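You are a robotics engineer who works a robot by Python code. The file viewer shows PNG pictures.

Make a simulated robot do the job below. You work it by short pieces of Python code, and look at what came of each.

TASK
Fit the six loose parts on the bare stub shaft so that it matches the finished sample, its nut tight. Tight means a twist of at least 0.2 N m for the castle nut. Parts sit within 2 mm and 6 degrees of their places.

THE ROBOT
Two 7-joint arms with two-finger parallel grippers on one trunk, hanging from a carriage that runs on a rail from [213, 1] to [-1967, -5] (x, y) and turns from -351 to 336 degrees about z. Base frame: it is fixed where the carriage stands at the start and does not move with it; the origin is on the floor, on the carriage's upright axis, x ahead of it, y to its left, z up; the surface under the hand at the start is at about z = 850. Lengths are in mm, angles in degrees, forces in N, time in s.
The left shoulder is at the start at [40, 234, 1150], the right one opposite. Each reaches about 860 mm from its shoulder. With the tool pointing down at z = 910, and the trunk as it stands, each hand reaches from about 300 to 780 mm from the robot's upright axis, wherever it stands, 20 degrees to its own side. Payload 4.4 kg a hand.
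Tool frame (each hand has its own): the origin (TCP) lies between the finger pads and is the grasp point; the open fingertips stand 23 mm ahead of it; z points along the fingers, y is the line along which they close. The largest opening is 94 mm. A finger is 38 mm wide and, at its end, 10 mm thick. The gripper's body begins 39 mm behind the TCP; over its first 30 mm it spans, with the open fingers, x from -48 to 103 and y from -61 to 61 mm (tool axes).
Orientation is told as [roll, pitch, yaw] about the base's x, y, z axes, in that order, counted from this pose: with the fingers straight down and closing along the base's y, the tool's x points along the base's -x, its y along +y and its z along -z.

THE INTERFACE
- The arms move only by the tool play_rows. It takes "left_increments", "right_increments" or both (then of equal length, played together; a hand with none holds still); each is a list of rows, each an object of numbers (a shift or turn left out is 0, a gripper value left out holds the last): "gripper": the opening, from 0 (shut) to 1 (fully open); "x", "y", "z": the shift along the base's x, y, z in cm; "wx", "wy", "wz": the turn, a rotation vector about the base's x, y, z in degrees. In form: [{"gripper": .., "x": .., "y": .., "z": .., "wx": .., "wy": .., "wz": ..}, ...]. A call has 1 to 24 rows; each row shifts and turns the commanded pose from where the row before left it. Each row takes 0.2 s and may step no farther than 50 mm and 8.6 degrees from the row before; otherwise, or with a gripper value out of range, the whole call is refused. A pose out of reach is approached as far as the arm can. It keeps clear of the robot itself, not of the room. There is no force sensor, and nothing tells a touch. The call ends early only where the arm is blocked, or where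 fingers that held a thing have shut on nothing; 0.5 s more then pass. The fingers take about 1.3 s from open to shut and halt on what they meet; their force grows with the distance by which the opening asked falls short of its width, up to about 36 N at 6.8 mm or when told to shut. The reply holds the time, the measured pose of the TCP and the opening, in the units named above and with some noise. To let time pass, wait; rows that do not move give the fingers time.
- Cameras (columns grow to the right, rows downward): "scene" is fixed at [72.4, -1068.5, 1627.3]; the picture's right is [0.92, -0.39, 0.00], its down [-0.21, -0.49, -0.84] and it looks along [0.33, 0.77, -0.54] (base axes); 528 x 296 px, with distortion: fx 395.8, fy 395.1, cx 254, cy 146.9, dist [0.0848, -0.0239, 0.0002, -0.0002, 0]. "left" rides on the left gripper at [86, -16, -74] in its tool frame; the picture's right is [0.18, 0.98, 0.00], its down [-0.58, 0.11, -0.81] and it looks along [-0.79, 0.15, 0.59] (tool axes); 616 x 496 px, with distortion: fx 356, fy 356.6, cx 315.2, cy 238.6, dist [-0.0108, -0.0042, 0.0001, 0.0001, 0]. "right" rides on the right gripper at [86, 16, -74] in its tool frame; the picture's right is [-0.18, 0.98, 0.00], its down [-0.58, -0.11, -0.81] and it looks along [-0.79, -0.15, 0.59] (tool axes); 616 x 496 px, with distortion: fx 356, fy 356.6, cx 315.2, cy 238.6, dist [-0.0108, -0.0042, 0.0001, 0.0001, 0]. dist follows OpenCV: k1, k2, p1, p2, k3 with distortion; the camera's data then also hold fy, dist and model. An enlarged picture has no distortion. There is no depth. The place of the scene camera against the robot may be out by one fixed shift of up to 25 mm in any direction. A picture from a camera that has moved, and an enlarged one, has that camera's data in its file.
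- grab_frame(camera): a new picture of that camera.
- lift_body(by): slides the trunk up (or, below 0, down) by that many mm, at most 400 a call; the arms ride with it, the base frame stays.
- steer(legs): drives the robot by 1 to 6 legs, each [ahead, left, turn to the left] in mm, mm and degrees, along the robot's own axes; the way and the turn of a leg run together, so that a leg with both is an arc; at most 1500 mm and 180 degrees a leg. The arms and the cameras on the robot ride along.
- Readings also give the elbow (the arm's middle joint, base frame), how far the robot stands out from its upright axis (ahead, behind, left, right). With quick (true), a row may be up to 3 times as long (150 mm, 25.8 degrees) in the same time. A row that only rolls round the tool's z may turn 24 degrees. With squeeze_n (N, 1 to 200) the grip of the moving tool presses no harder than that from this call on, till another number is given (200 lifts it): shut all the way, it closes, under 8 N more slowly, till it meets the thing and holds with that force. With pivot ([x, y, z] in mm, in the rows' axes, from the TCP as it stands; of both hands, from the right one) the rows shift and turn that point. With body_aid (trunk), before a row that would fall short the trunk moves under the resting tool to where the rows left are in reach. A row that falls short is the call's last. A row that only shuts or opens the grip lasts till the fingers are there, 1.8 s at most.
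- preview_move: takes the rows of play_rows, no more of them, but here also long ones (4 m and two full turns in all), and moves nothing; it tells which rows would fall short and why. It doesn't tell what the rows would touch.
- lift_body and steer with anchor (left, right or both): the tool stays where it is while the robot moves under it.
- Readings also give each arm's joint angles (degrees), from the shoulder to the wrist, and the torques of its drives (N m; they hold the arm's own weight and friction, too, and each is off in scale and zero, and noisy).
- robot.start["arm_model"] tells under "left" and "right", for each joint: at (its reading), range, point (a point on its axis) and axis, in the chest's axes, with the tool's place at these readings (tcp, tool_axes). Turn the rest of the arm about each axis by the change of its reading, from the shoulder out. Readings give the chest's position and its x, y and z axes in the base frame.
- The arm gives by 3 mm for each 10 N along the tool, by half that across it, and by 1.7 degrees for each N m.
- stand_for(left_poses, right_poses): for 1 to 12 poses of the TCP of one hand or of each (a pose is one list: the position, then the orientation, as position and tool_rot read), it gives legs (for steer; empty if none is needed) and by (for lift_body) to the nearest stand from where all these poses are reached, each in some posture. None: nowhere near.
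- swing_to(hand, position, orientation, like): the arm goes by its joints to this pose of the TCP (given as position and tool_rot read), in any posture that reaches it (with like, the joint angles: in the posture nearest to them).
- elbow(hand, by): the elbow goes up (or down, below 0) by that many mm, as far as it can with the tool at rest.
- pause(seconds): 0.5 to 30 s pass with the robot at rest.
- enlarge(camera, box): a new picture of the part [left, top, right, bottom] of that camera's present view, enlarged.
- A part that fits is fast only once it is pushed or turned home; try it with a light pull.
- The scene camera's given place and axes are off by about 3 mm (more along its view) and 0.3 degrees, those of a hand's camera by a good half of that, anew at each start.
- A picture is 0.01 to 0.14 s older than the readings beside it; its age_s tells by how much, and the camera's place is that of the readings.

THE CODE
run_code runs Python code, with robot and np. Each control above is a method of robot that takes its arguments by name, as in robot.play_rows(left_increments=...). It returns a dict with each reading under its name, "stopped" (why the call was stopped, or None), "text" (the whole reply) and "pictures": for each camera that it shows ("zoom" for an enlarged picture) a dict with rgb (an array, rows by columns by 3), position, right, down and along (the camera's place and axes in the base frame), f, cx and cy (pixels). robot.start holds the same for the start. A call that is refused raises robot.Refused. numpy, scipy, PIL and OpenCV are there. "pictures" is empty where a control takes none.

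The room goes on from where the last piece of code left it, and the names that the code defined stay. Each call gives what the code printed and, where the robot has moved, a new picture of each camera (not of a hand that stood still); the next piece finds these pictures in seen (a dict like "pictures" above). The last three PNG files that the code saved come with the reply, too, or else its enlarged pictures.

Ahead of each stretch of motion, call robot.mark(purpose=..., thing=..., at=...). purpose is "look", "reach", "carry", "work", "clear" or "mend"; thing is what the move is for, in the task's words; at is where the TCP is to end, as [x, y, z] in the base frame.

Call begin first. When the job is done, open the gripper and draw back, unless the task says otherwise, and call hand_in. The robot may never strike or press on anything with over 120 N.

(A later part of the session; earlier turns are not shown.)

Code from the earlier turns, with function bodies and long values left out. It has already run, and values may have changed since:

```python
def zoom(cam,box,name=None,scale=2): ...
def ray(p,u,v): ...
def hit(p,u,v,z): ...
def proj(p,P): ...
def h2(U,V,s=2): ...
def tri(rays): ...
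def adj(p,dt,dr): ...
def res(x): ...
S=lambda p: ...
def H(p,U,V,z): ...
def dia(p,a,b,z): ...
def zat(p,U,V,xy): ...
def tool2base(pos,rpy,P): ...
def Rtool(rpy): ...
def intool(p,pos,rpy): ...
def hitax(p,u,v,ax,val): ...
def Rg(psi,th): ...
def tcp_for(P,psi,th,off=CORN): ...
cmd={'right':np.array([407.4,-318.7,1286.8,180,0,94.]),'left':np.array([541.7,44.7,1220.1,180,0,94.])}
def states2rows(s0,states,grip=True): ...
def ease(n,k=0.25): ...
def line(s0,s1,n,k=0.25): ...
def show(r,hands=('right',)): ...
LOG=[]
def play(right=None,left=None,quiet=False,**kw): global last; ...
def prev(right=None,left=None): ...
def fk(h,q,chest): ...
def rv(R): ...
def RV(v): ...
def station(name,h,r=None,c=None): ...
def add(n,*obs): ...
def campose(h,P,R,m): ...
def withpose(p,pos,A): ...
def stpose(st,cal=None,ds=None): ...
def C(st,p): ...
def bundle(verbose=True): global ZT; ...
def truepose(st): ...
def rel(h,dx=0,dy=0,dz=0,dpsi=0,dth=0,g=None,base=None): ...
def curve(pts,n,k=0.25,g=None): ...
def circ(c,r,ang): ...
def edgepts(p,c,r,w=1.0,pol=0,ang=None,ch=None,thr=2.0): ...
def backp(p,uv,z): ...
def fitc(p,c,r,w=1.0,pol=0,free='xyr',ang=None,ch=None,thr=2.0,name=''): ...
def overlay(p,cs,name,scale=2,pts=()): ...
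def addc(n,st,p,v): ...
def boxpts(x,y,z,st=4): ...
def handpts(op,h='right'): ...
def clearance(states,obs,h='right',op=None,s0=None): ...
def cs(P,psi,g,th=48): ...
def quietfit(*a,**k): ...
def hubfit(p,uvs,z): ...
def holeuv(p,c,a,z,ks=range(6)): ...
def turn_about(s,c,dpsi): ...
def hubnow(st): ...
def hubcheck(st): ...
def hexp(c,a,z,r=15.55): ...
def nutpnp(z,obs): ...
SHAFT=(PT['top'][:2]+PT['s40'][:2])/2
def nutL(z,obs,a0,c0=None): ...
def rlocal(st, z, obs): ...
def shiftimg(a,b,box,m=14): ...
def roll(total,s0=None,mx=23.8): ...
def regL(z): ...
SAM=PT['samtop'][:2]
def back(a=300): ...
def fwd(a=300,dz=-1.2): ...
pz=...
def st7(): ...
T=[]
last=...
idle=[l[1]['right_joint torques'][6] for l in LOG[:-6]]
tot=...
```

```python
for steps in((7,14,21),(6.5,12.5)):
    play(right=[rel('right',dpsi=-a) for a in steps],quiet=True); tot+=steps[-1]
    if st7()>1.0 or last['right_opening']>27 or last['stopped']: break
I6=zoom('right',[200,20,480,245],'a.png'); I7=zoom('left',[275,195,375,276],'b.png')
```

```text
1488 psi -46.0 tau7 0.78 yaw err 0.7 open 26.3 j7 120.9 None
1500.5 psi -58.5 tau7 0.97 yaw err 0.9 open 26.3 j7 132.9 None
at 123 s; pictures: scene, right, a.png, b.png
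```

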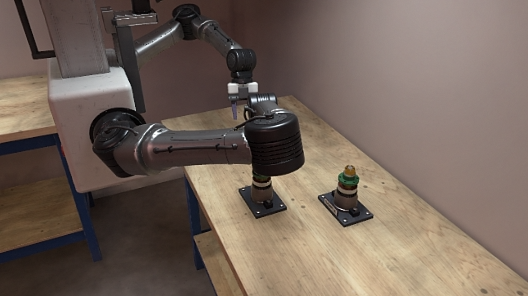

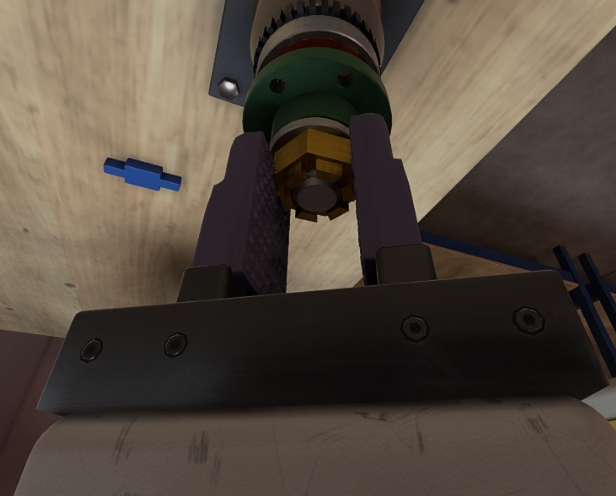

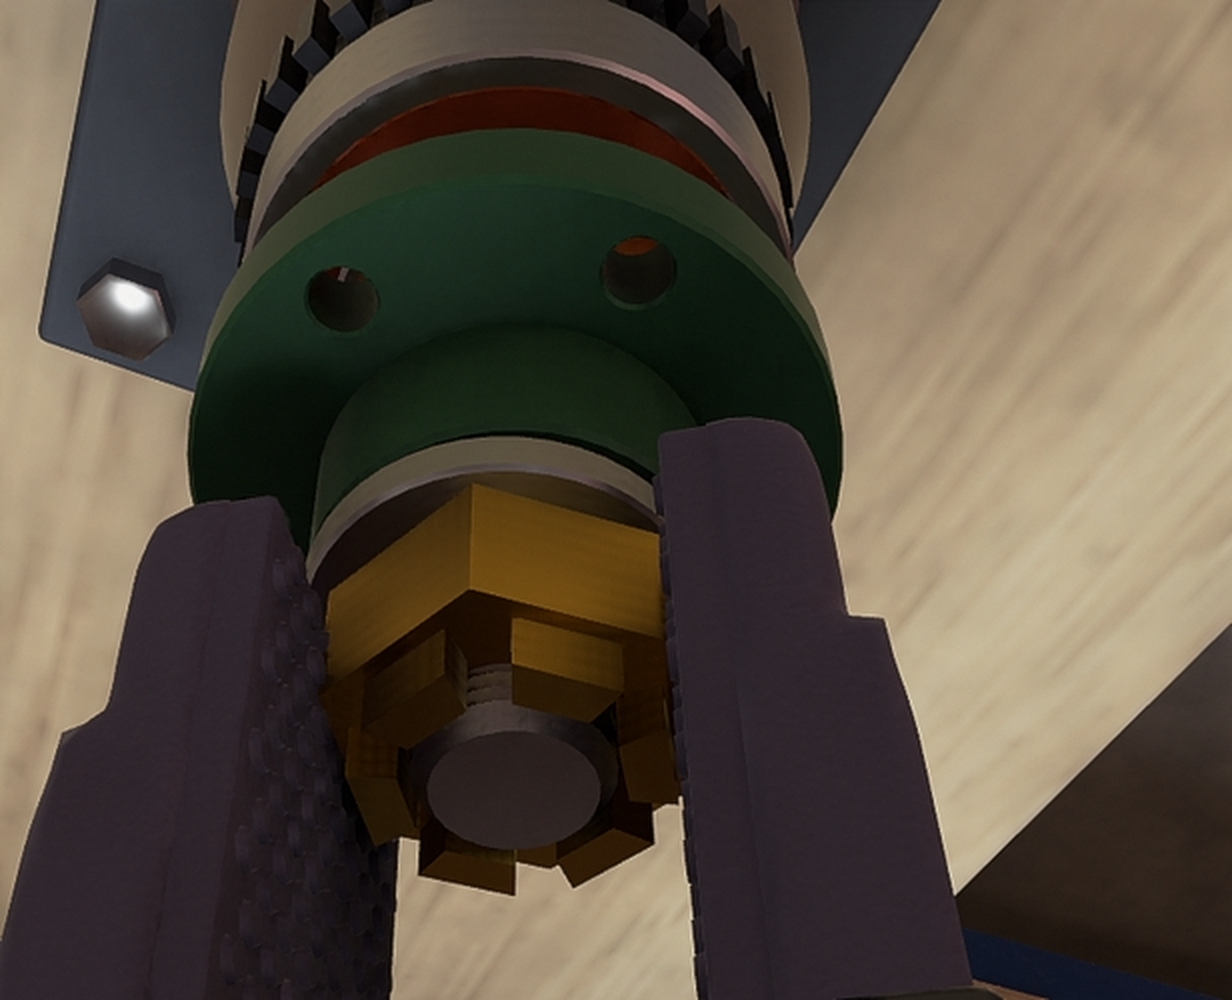

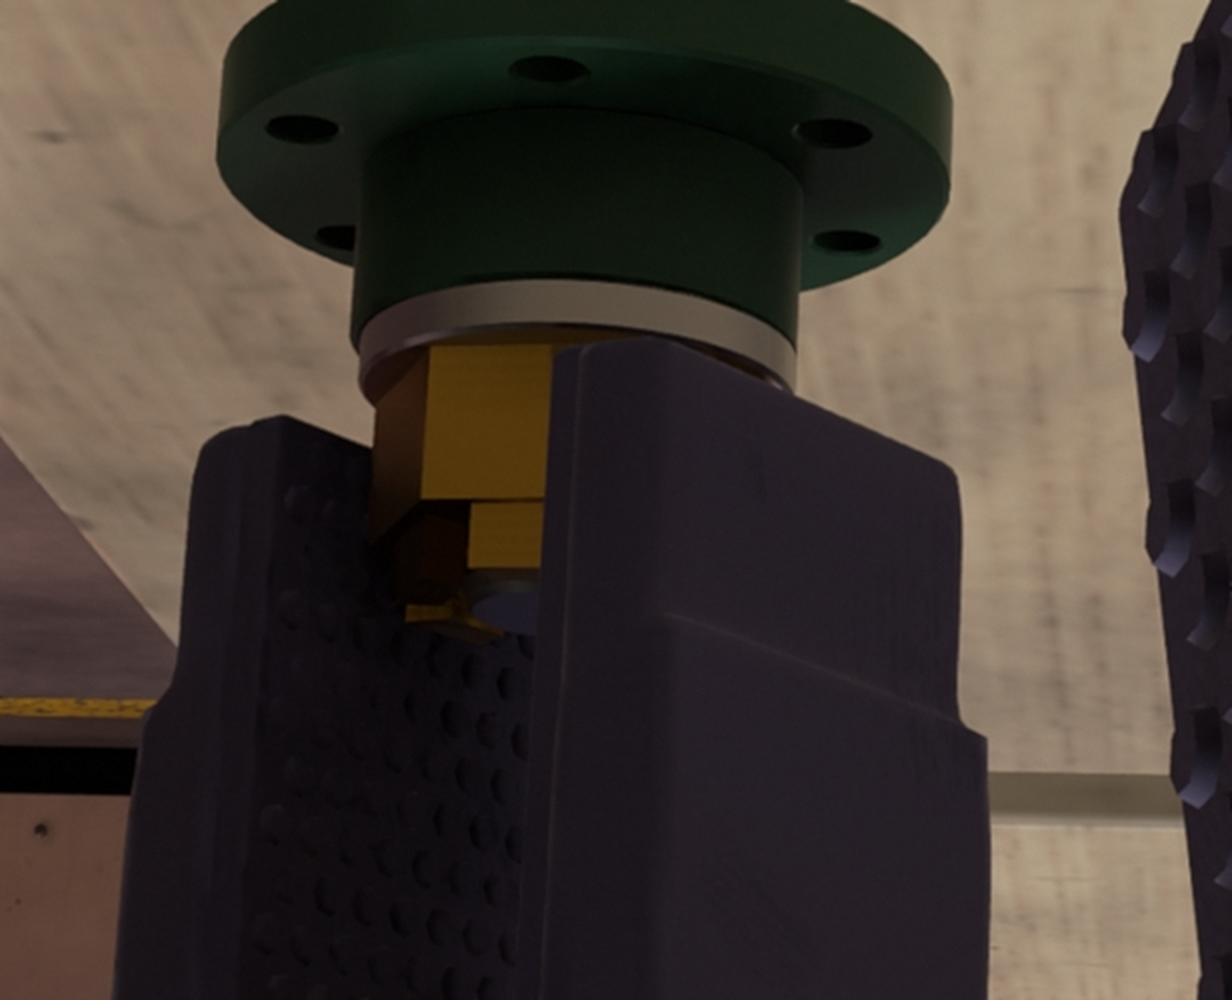

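```python
sO=rel('right',g=50); sE=rel('right',10,-90,110,g=50)
path=curve([sO,rel('right',0,0,80,g=50),sE],7,0.3)
t=prev(right=[sO]+path)['text']; assert 'every row' in t
robot.mark(purpose='clear',thing='castle nut',at=list(map(float,sE[:3])))
play(right=[sO]+path); station('r50','right')
J1=zoom('left',[275,195,375,276],'a.png'); J2=zoom('left',[250,50,580,316],'b.png'); J3=zoom('scene',[225,135,385,235],'c.png')
```

```text
every row is in reach
right t 125.6 stop None pos [480.2, -289.1, 1116.5] rot [0.0, 0.2, 121.5] open 50.2
  err [ 1.64  1.32 -0.42] [-0.17 -0.1  -0.  ] q [126.1, 61.6, -110.6, 122.6, -70.0, 91.1, 116.6] tau [8.58, -9.26, 11.16, -2.66, 0.01, -0.1, 0.02] elb [282.9, -552.8, 1264.1] chest [70.1, -1.6, 1149.0]
at 126 s; pictures: scene, right, a.png, b.png, c.png
```

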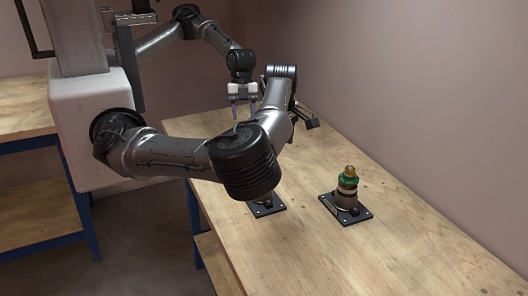

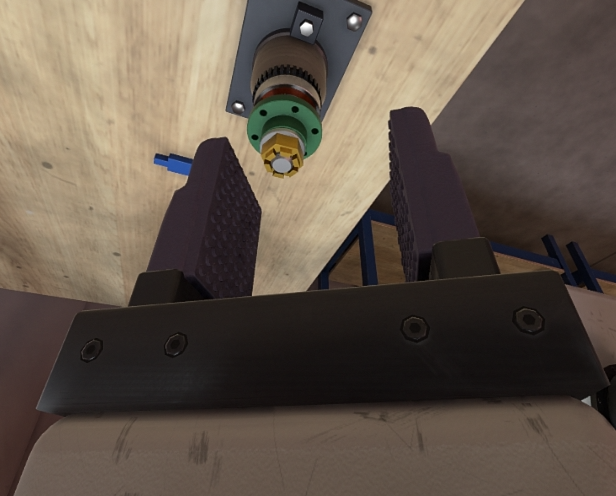

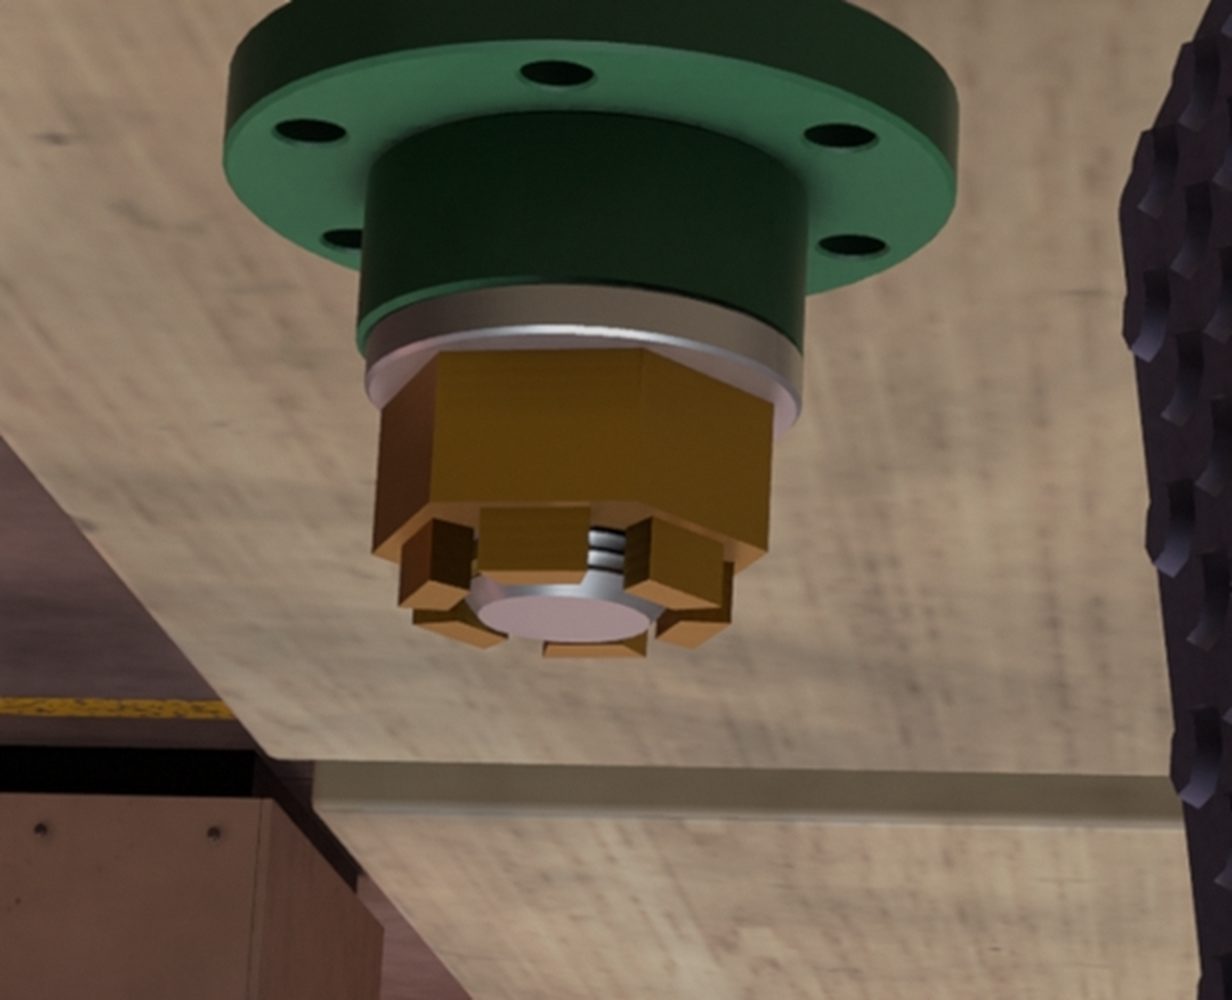

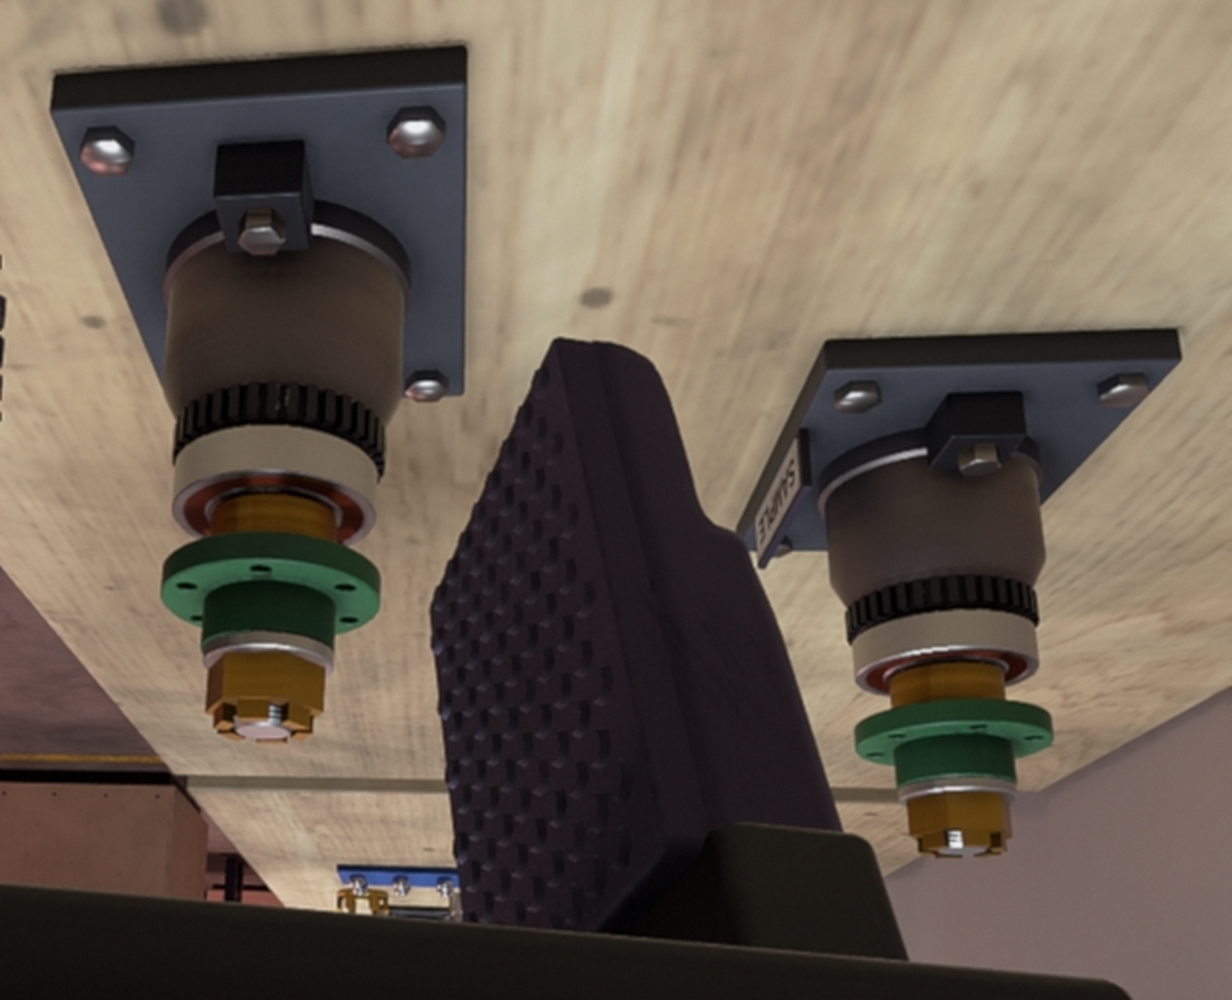

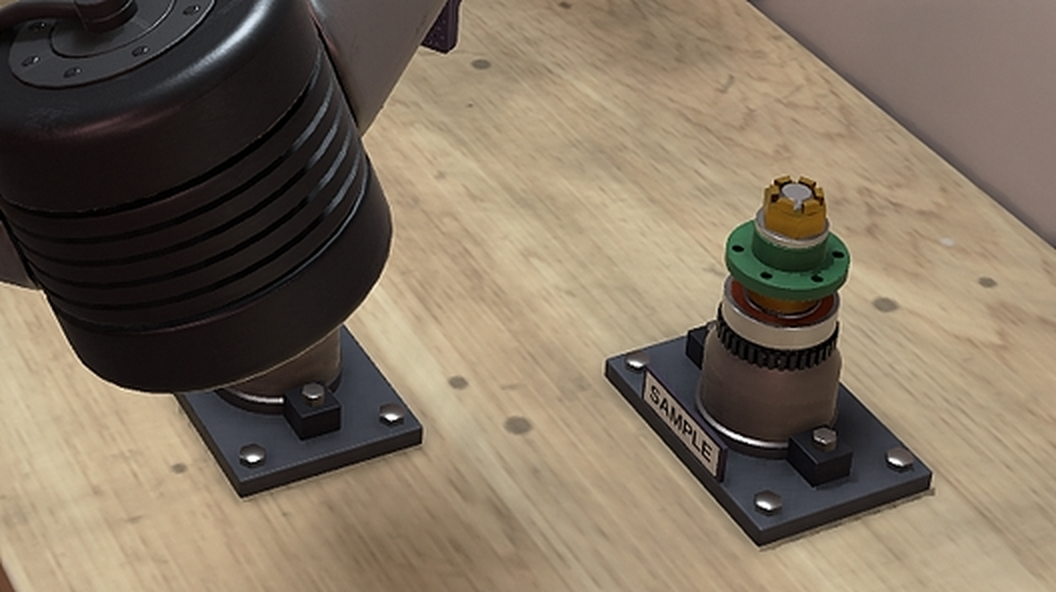

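```python
nutL(regL(J1),[(0,0,645,349),(0,1,640,502),(1,0,438,352),(1,1,431,504),(-1,0,774,404),(-1,1,768,550),(2,0,381,409),(2,1,372,554)],62)
K1_=zoom('left',[260,140,400,253]); K2_=zoom('left',[440,185,570,290])
lv=[(913.6,28.9),(925.6,27.5),(937.6,27.5),(955.2,29),(962.5,28.6),(980.6,16.55),(997.6,6.6)]
overlay(C('l33',K1_),[np.r_[SHAFT,z,r] for z,r in lv],'a.png',pts=list(hexp(SHAFT,0,992.6)))
overlay(C('l33',K2_),[np.r_[SAM,z,r] for z,r in lv],'b.png',pts=list(hexp(SAM,0,992.6)))
```

```text
nut from left [ 470.53 -199.31  980.66   63.28] rms 0.7934022640077815
at 126 s; pictures: a.png, b.png
```

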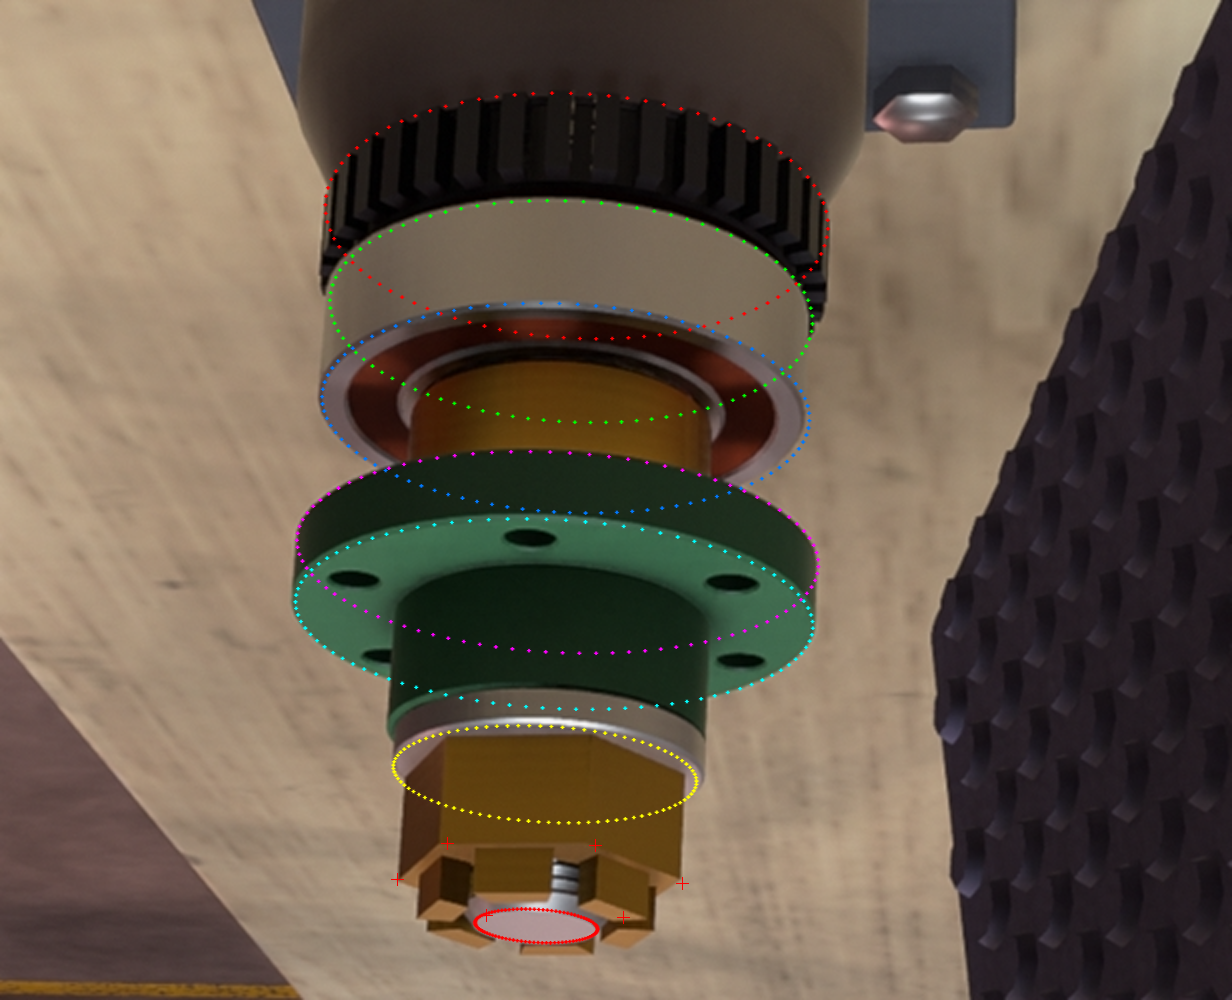

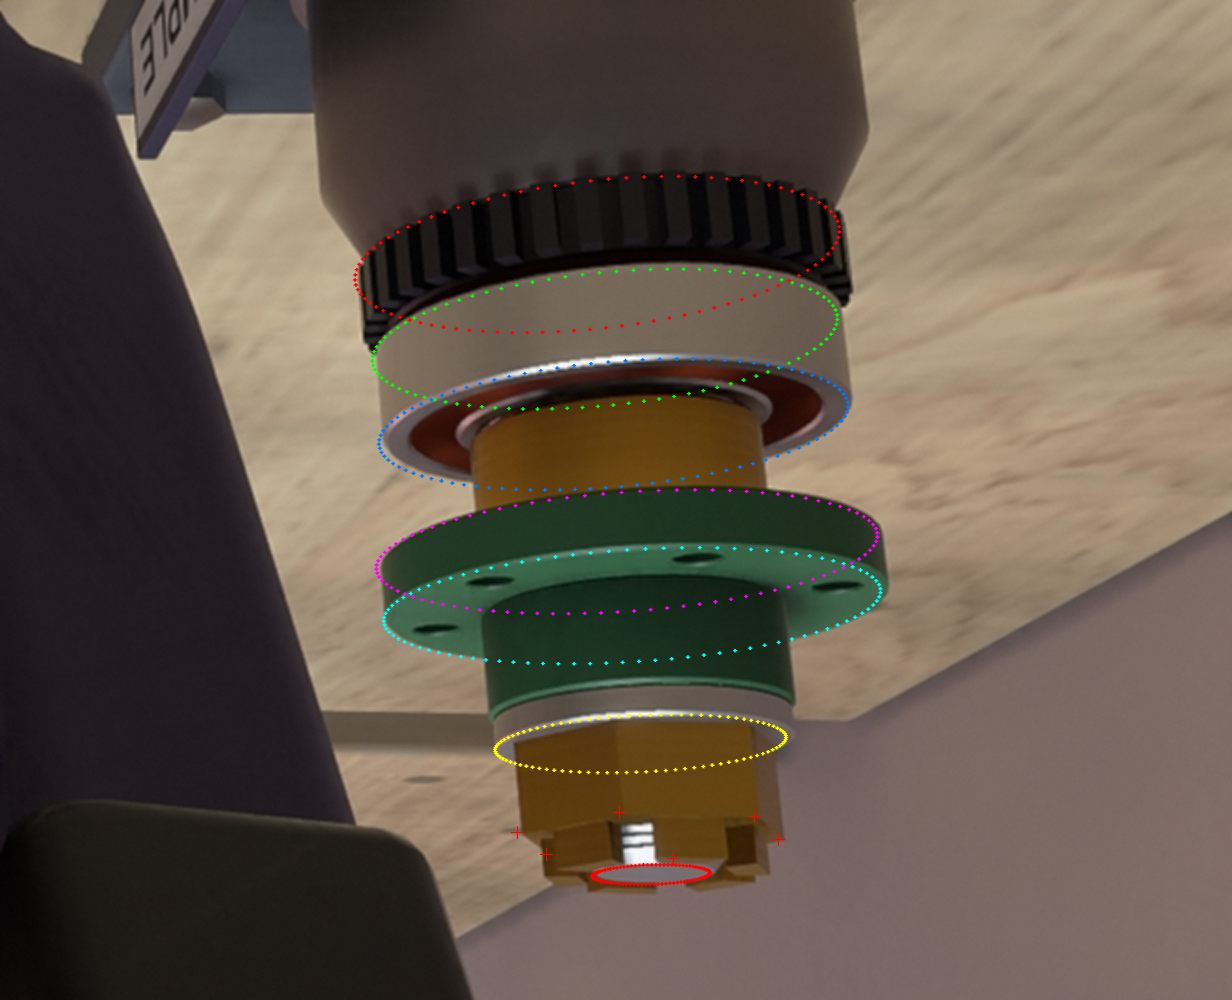

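Request:
hand_in()

```text
Handed in.
```

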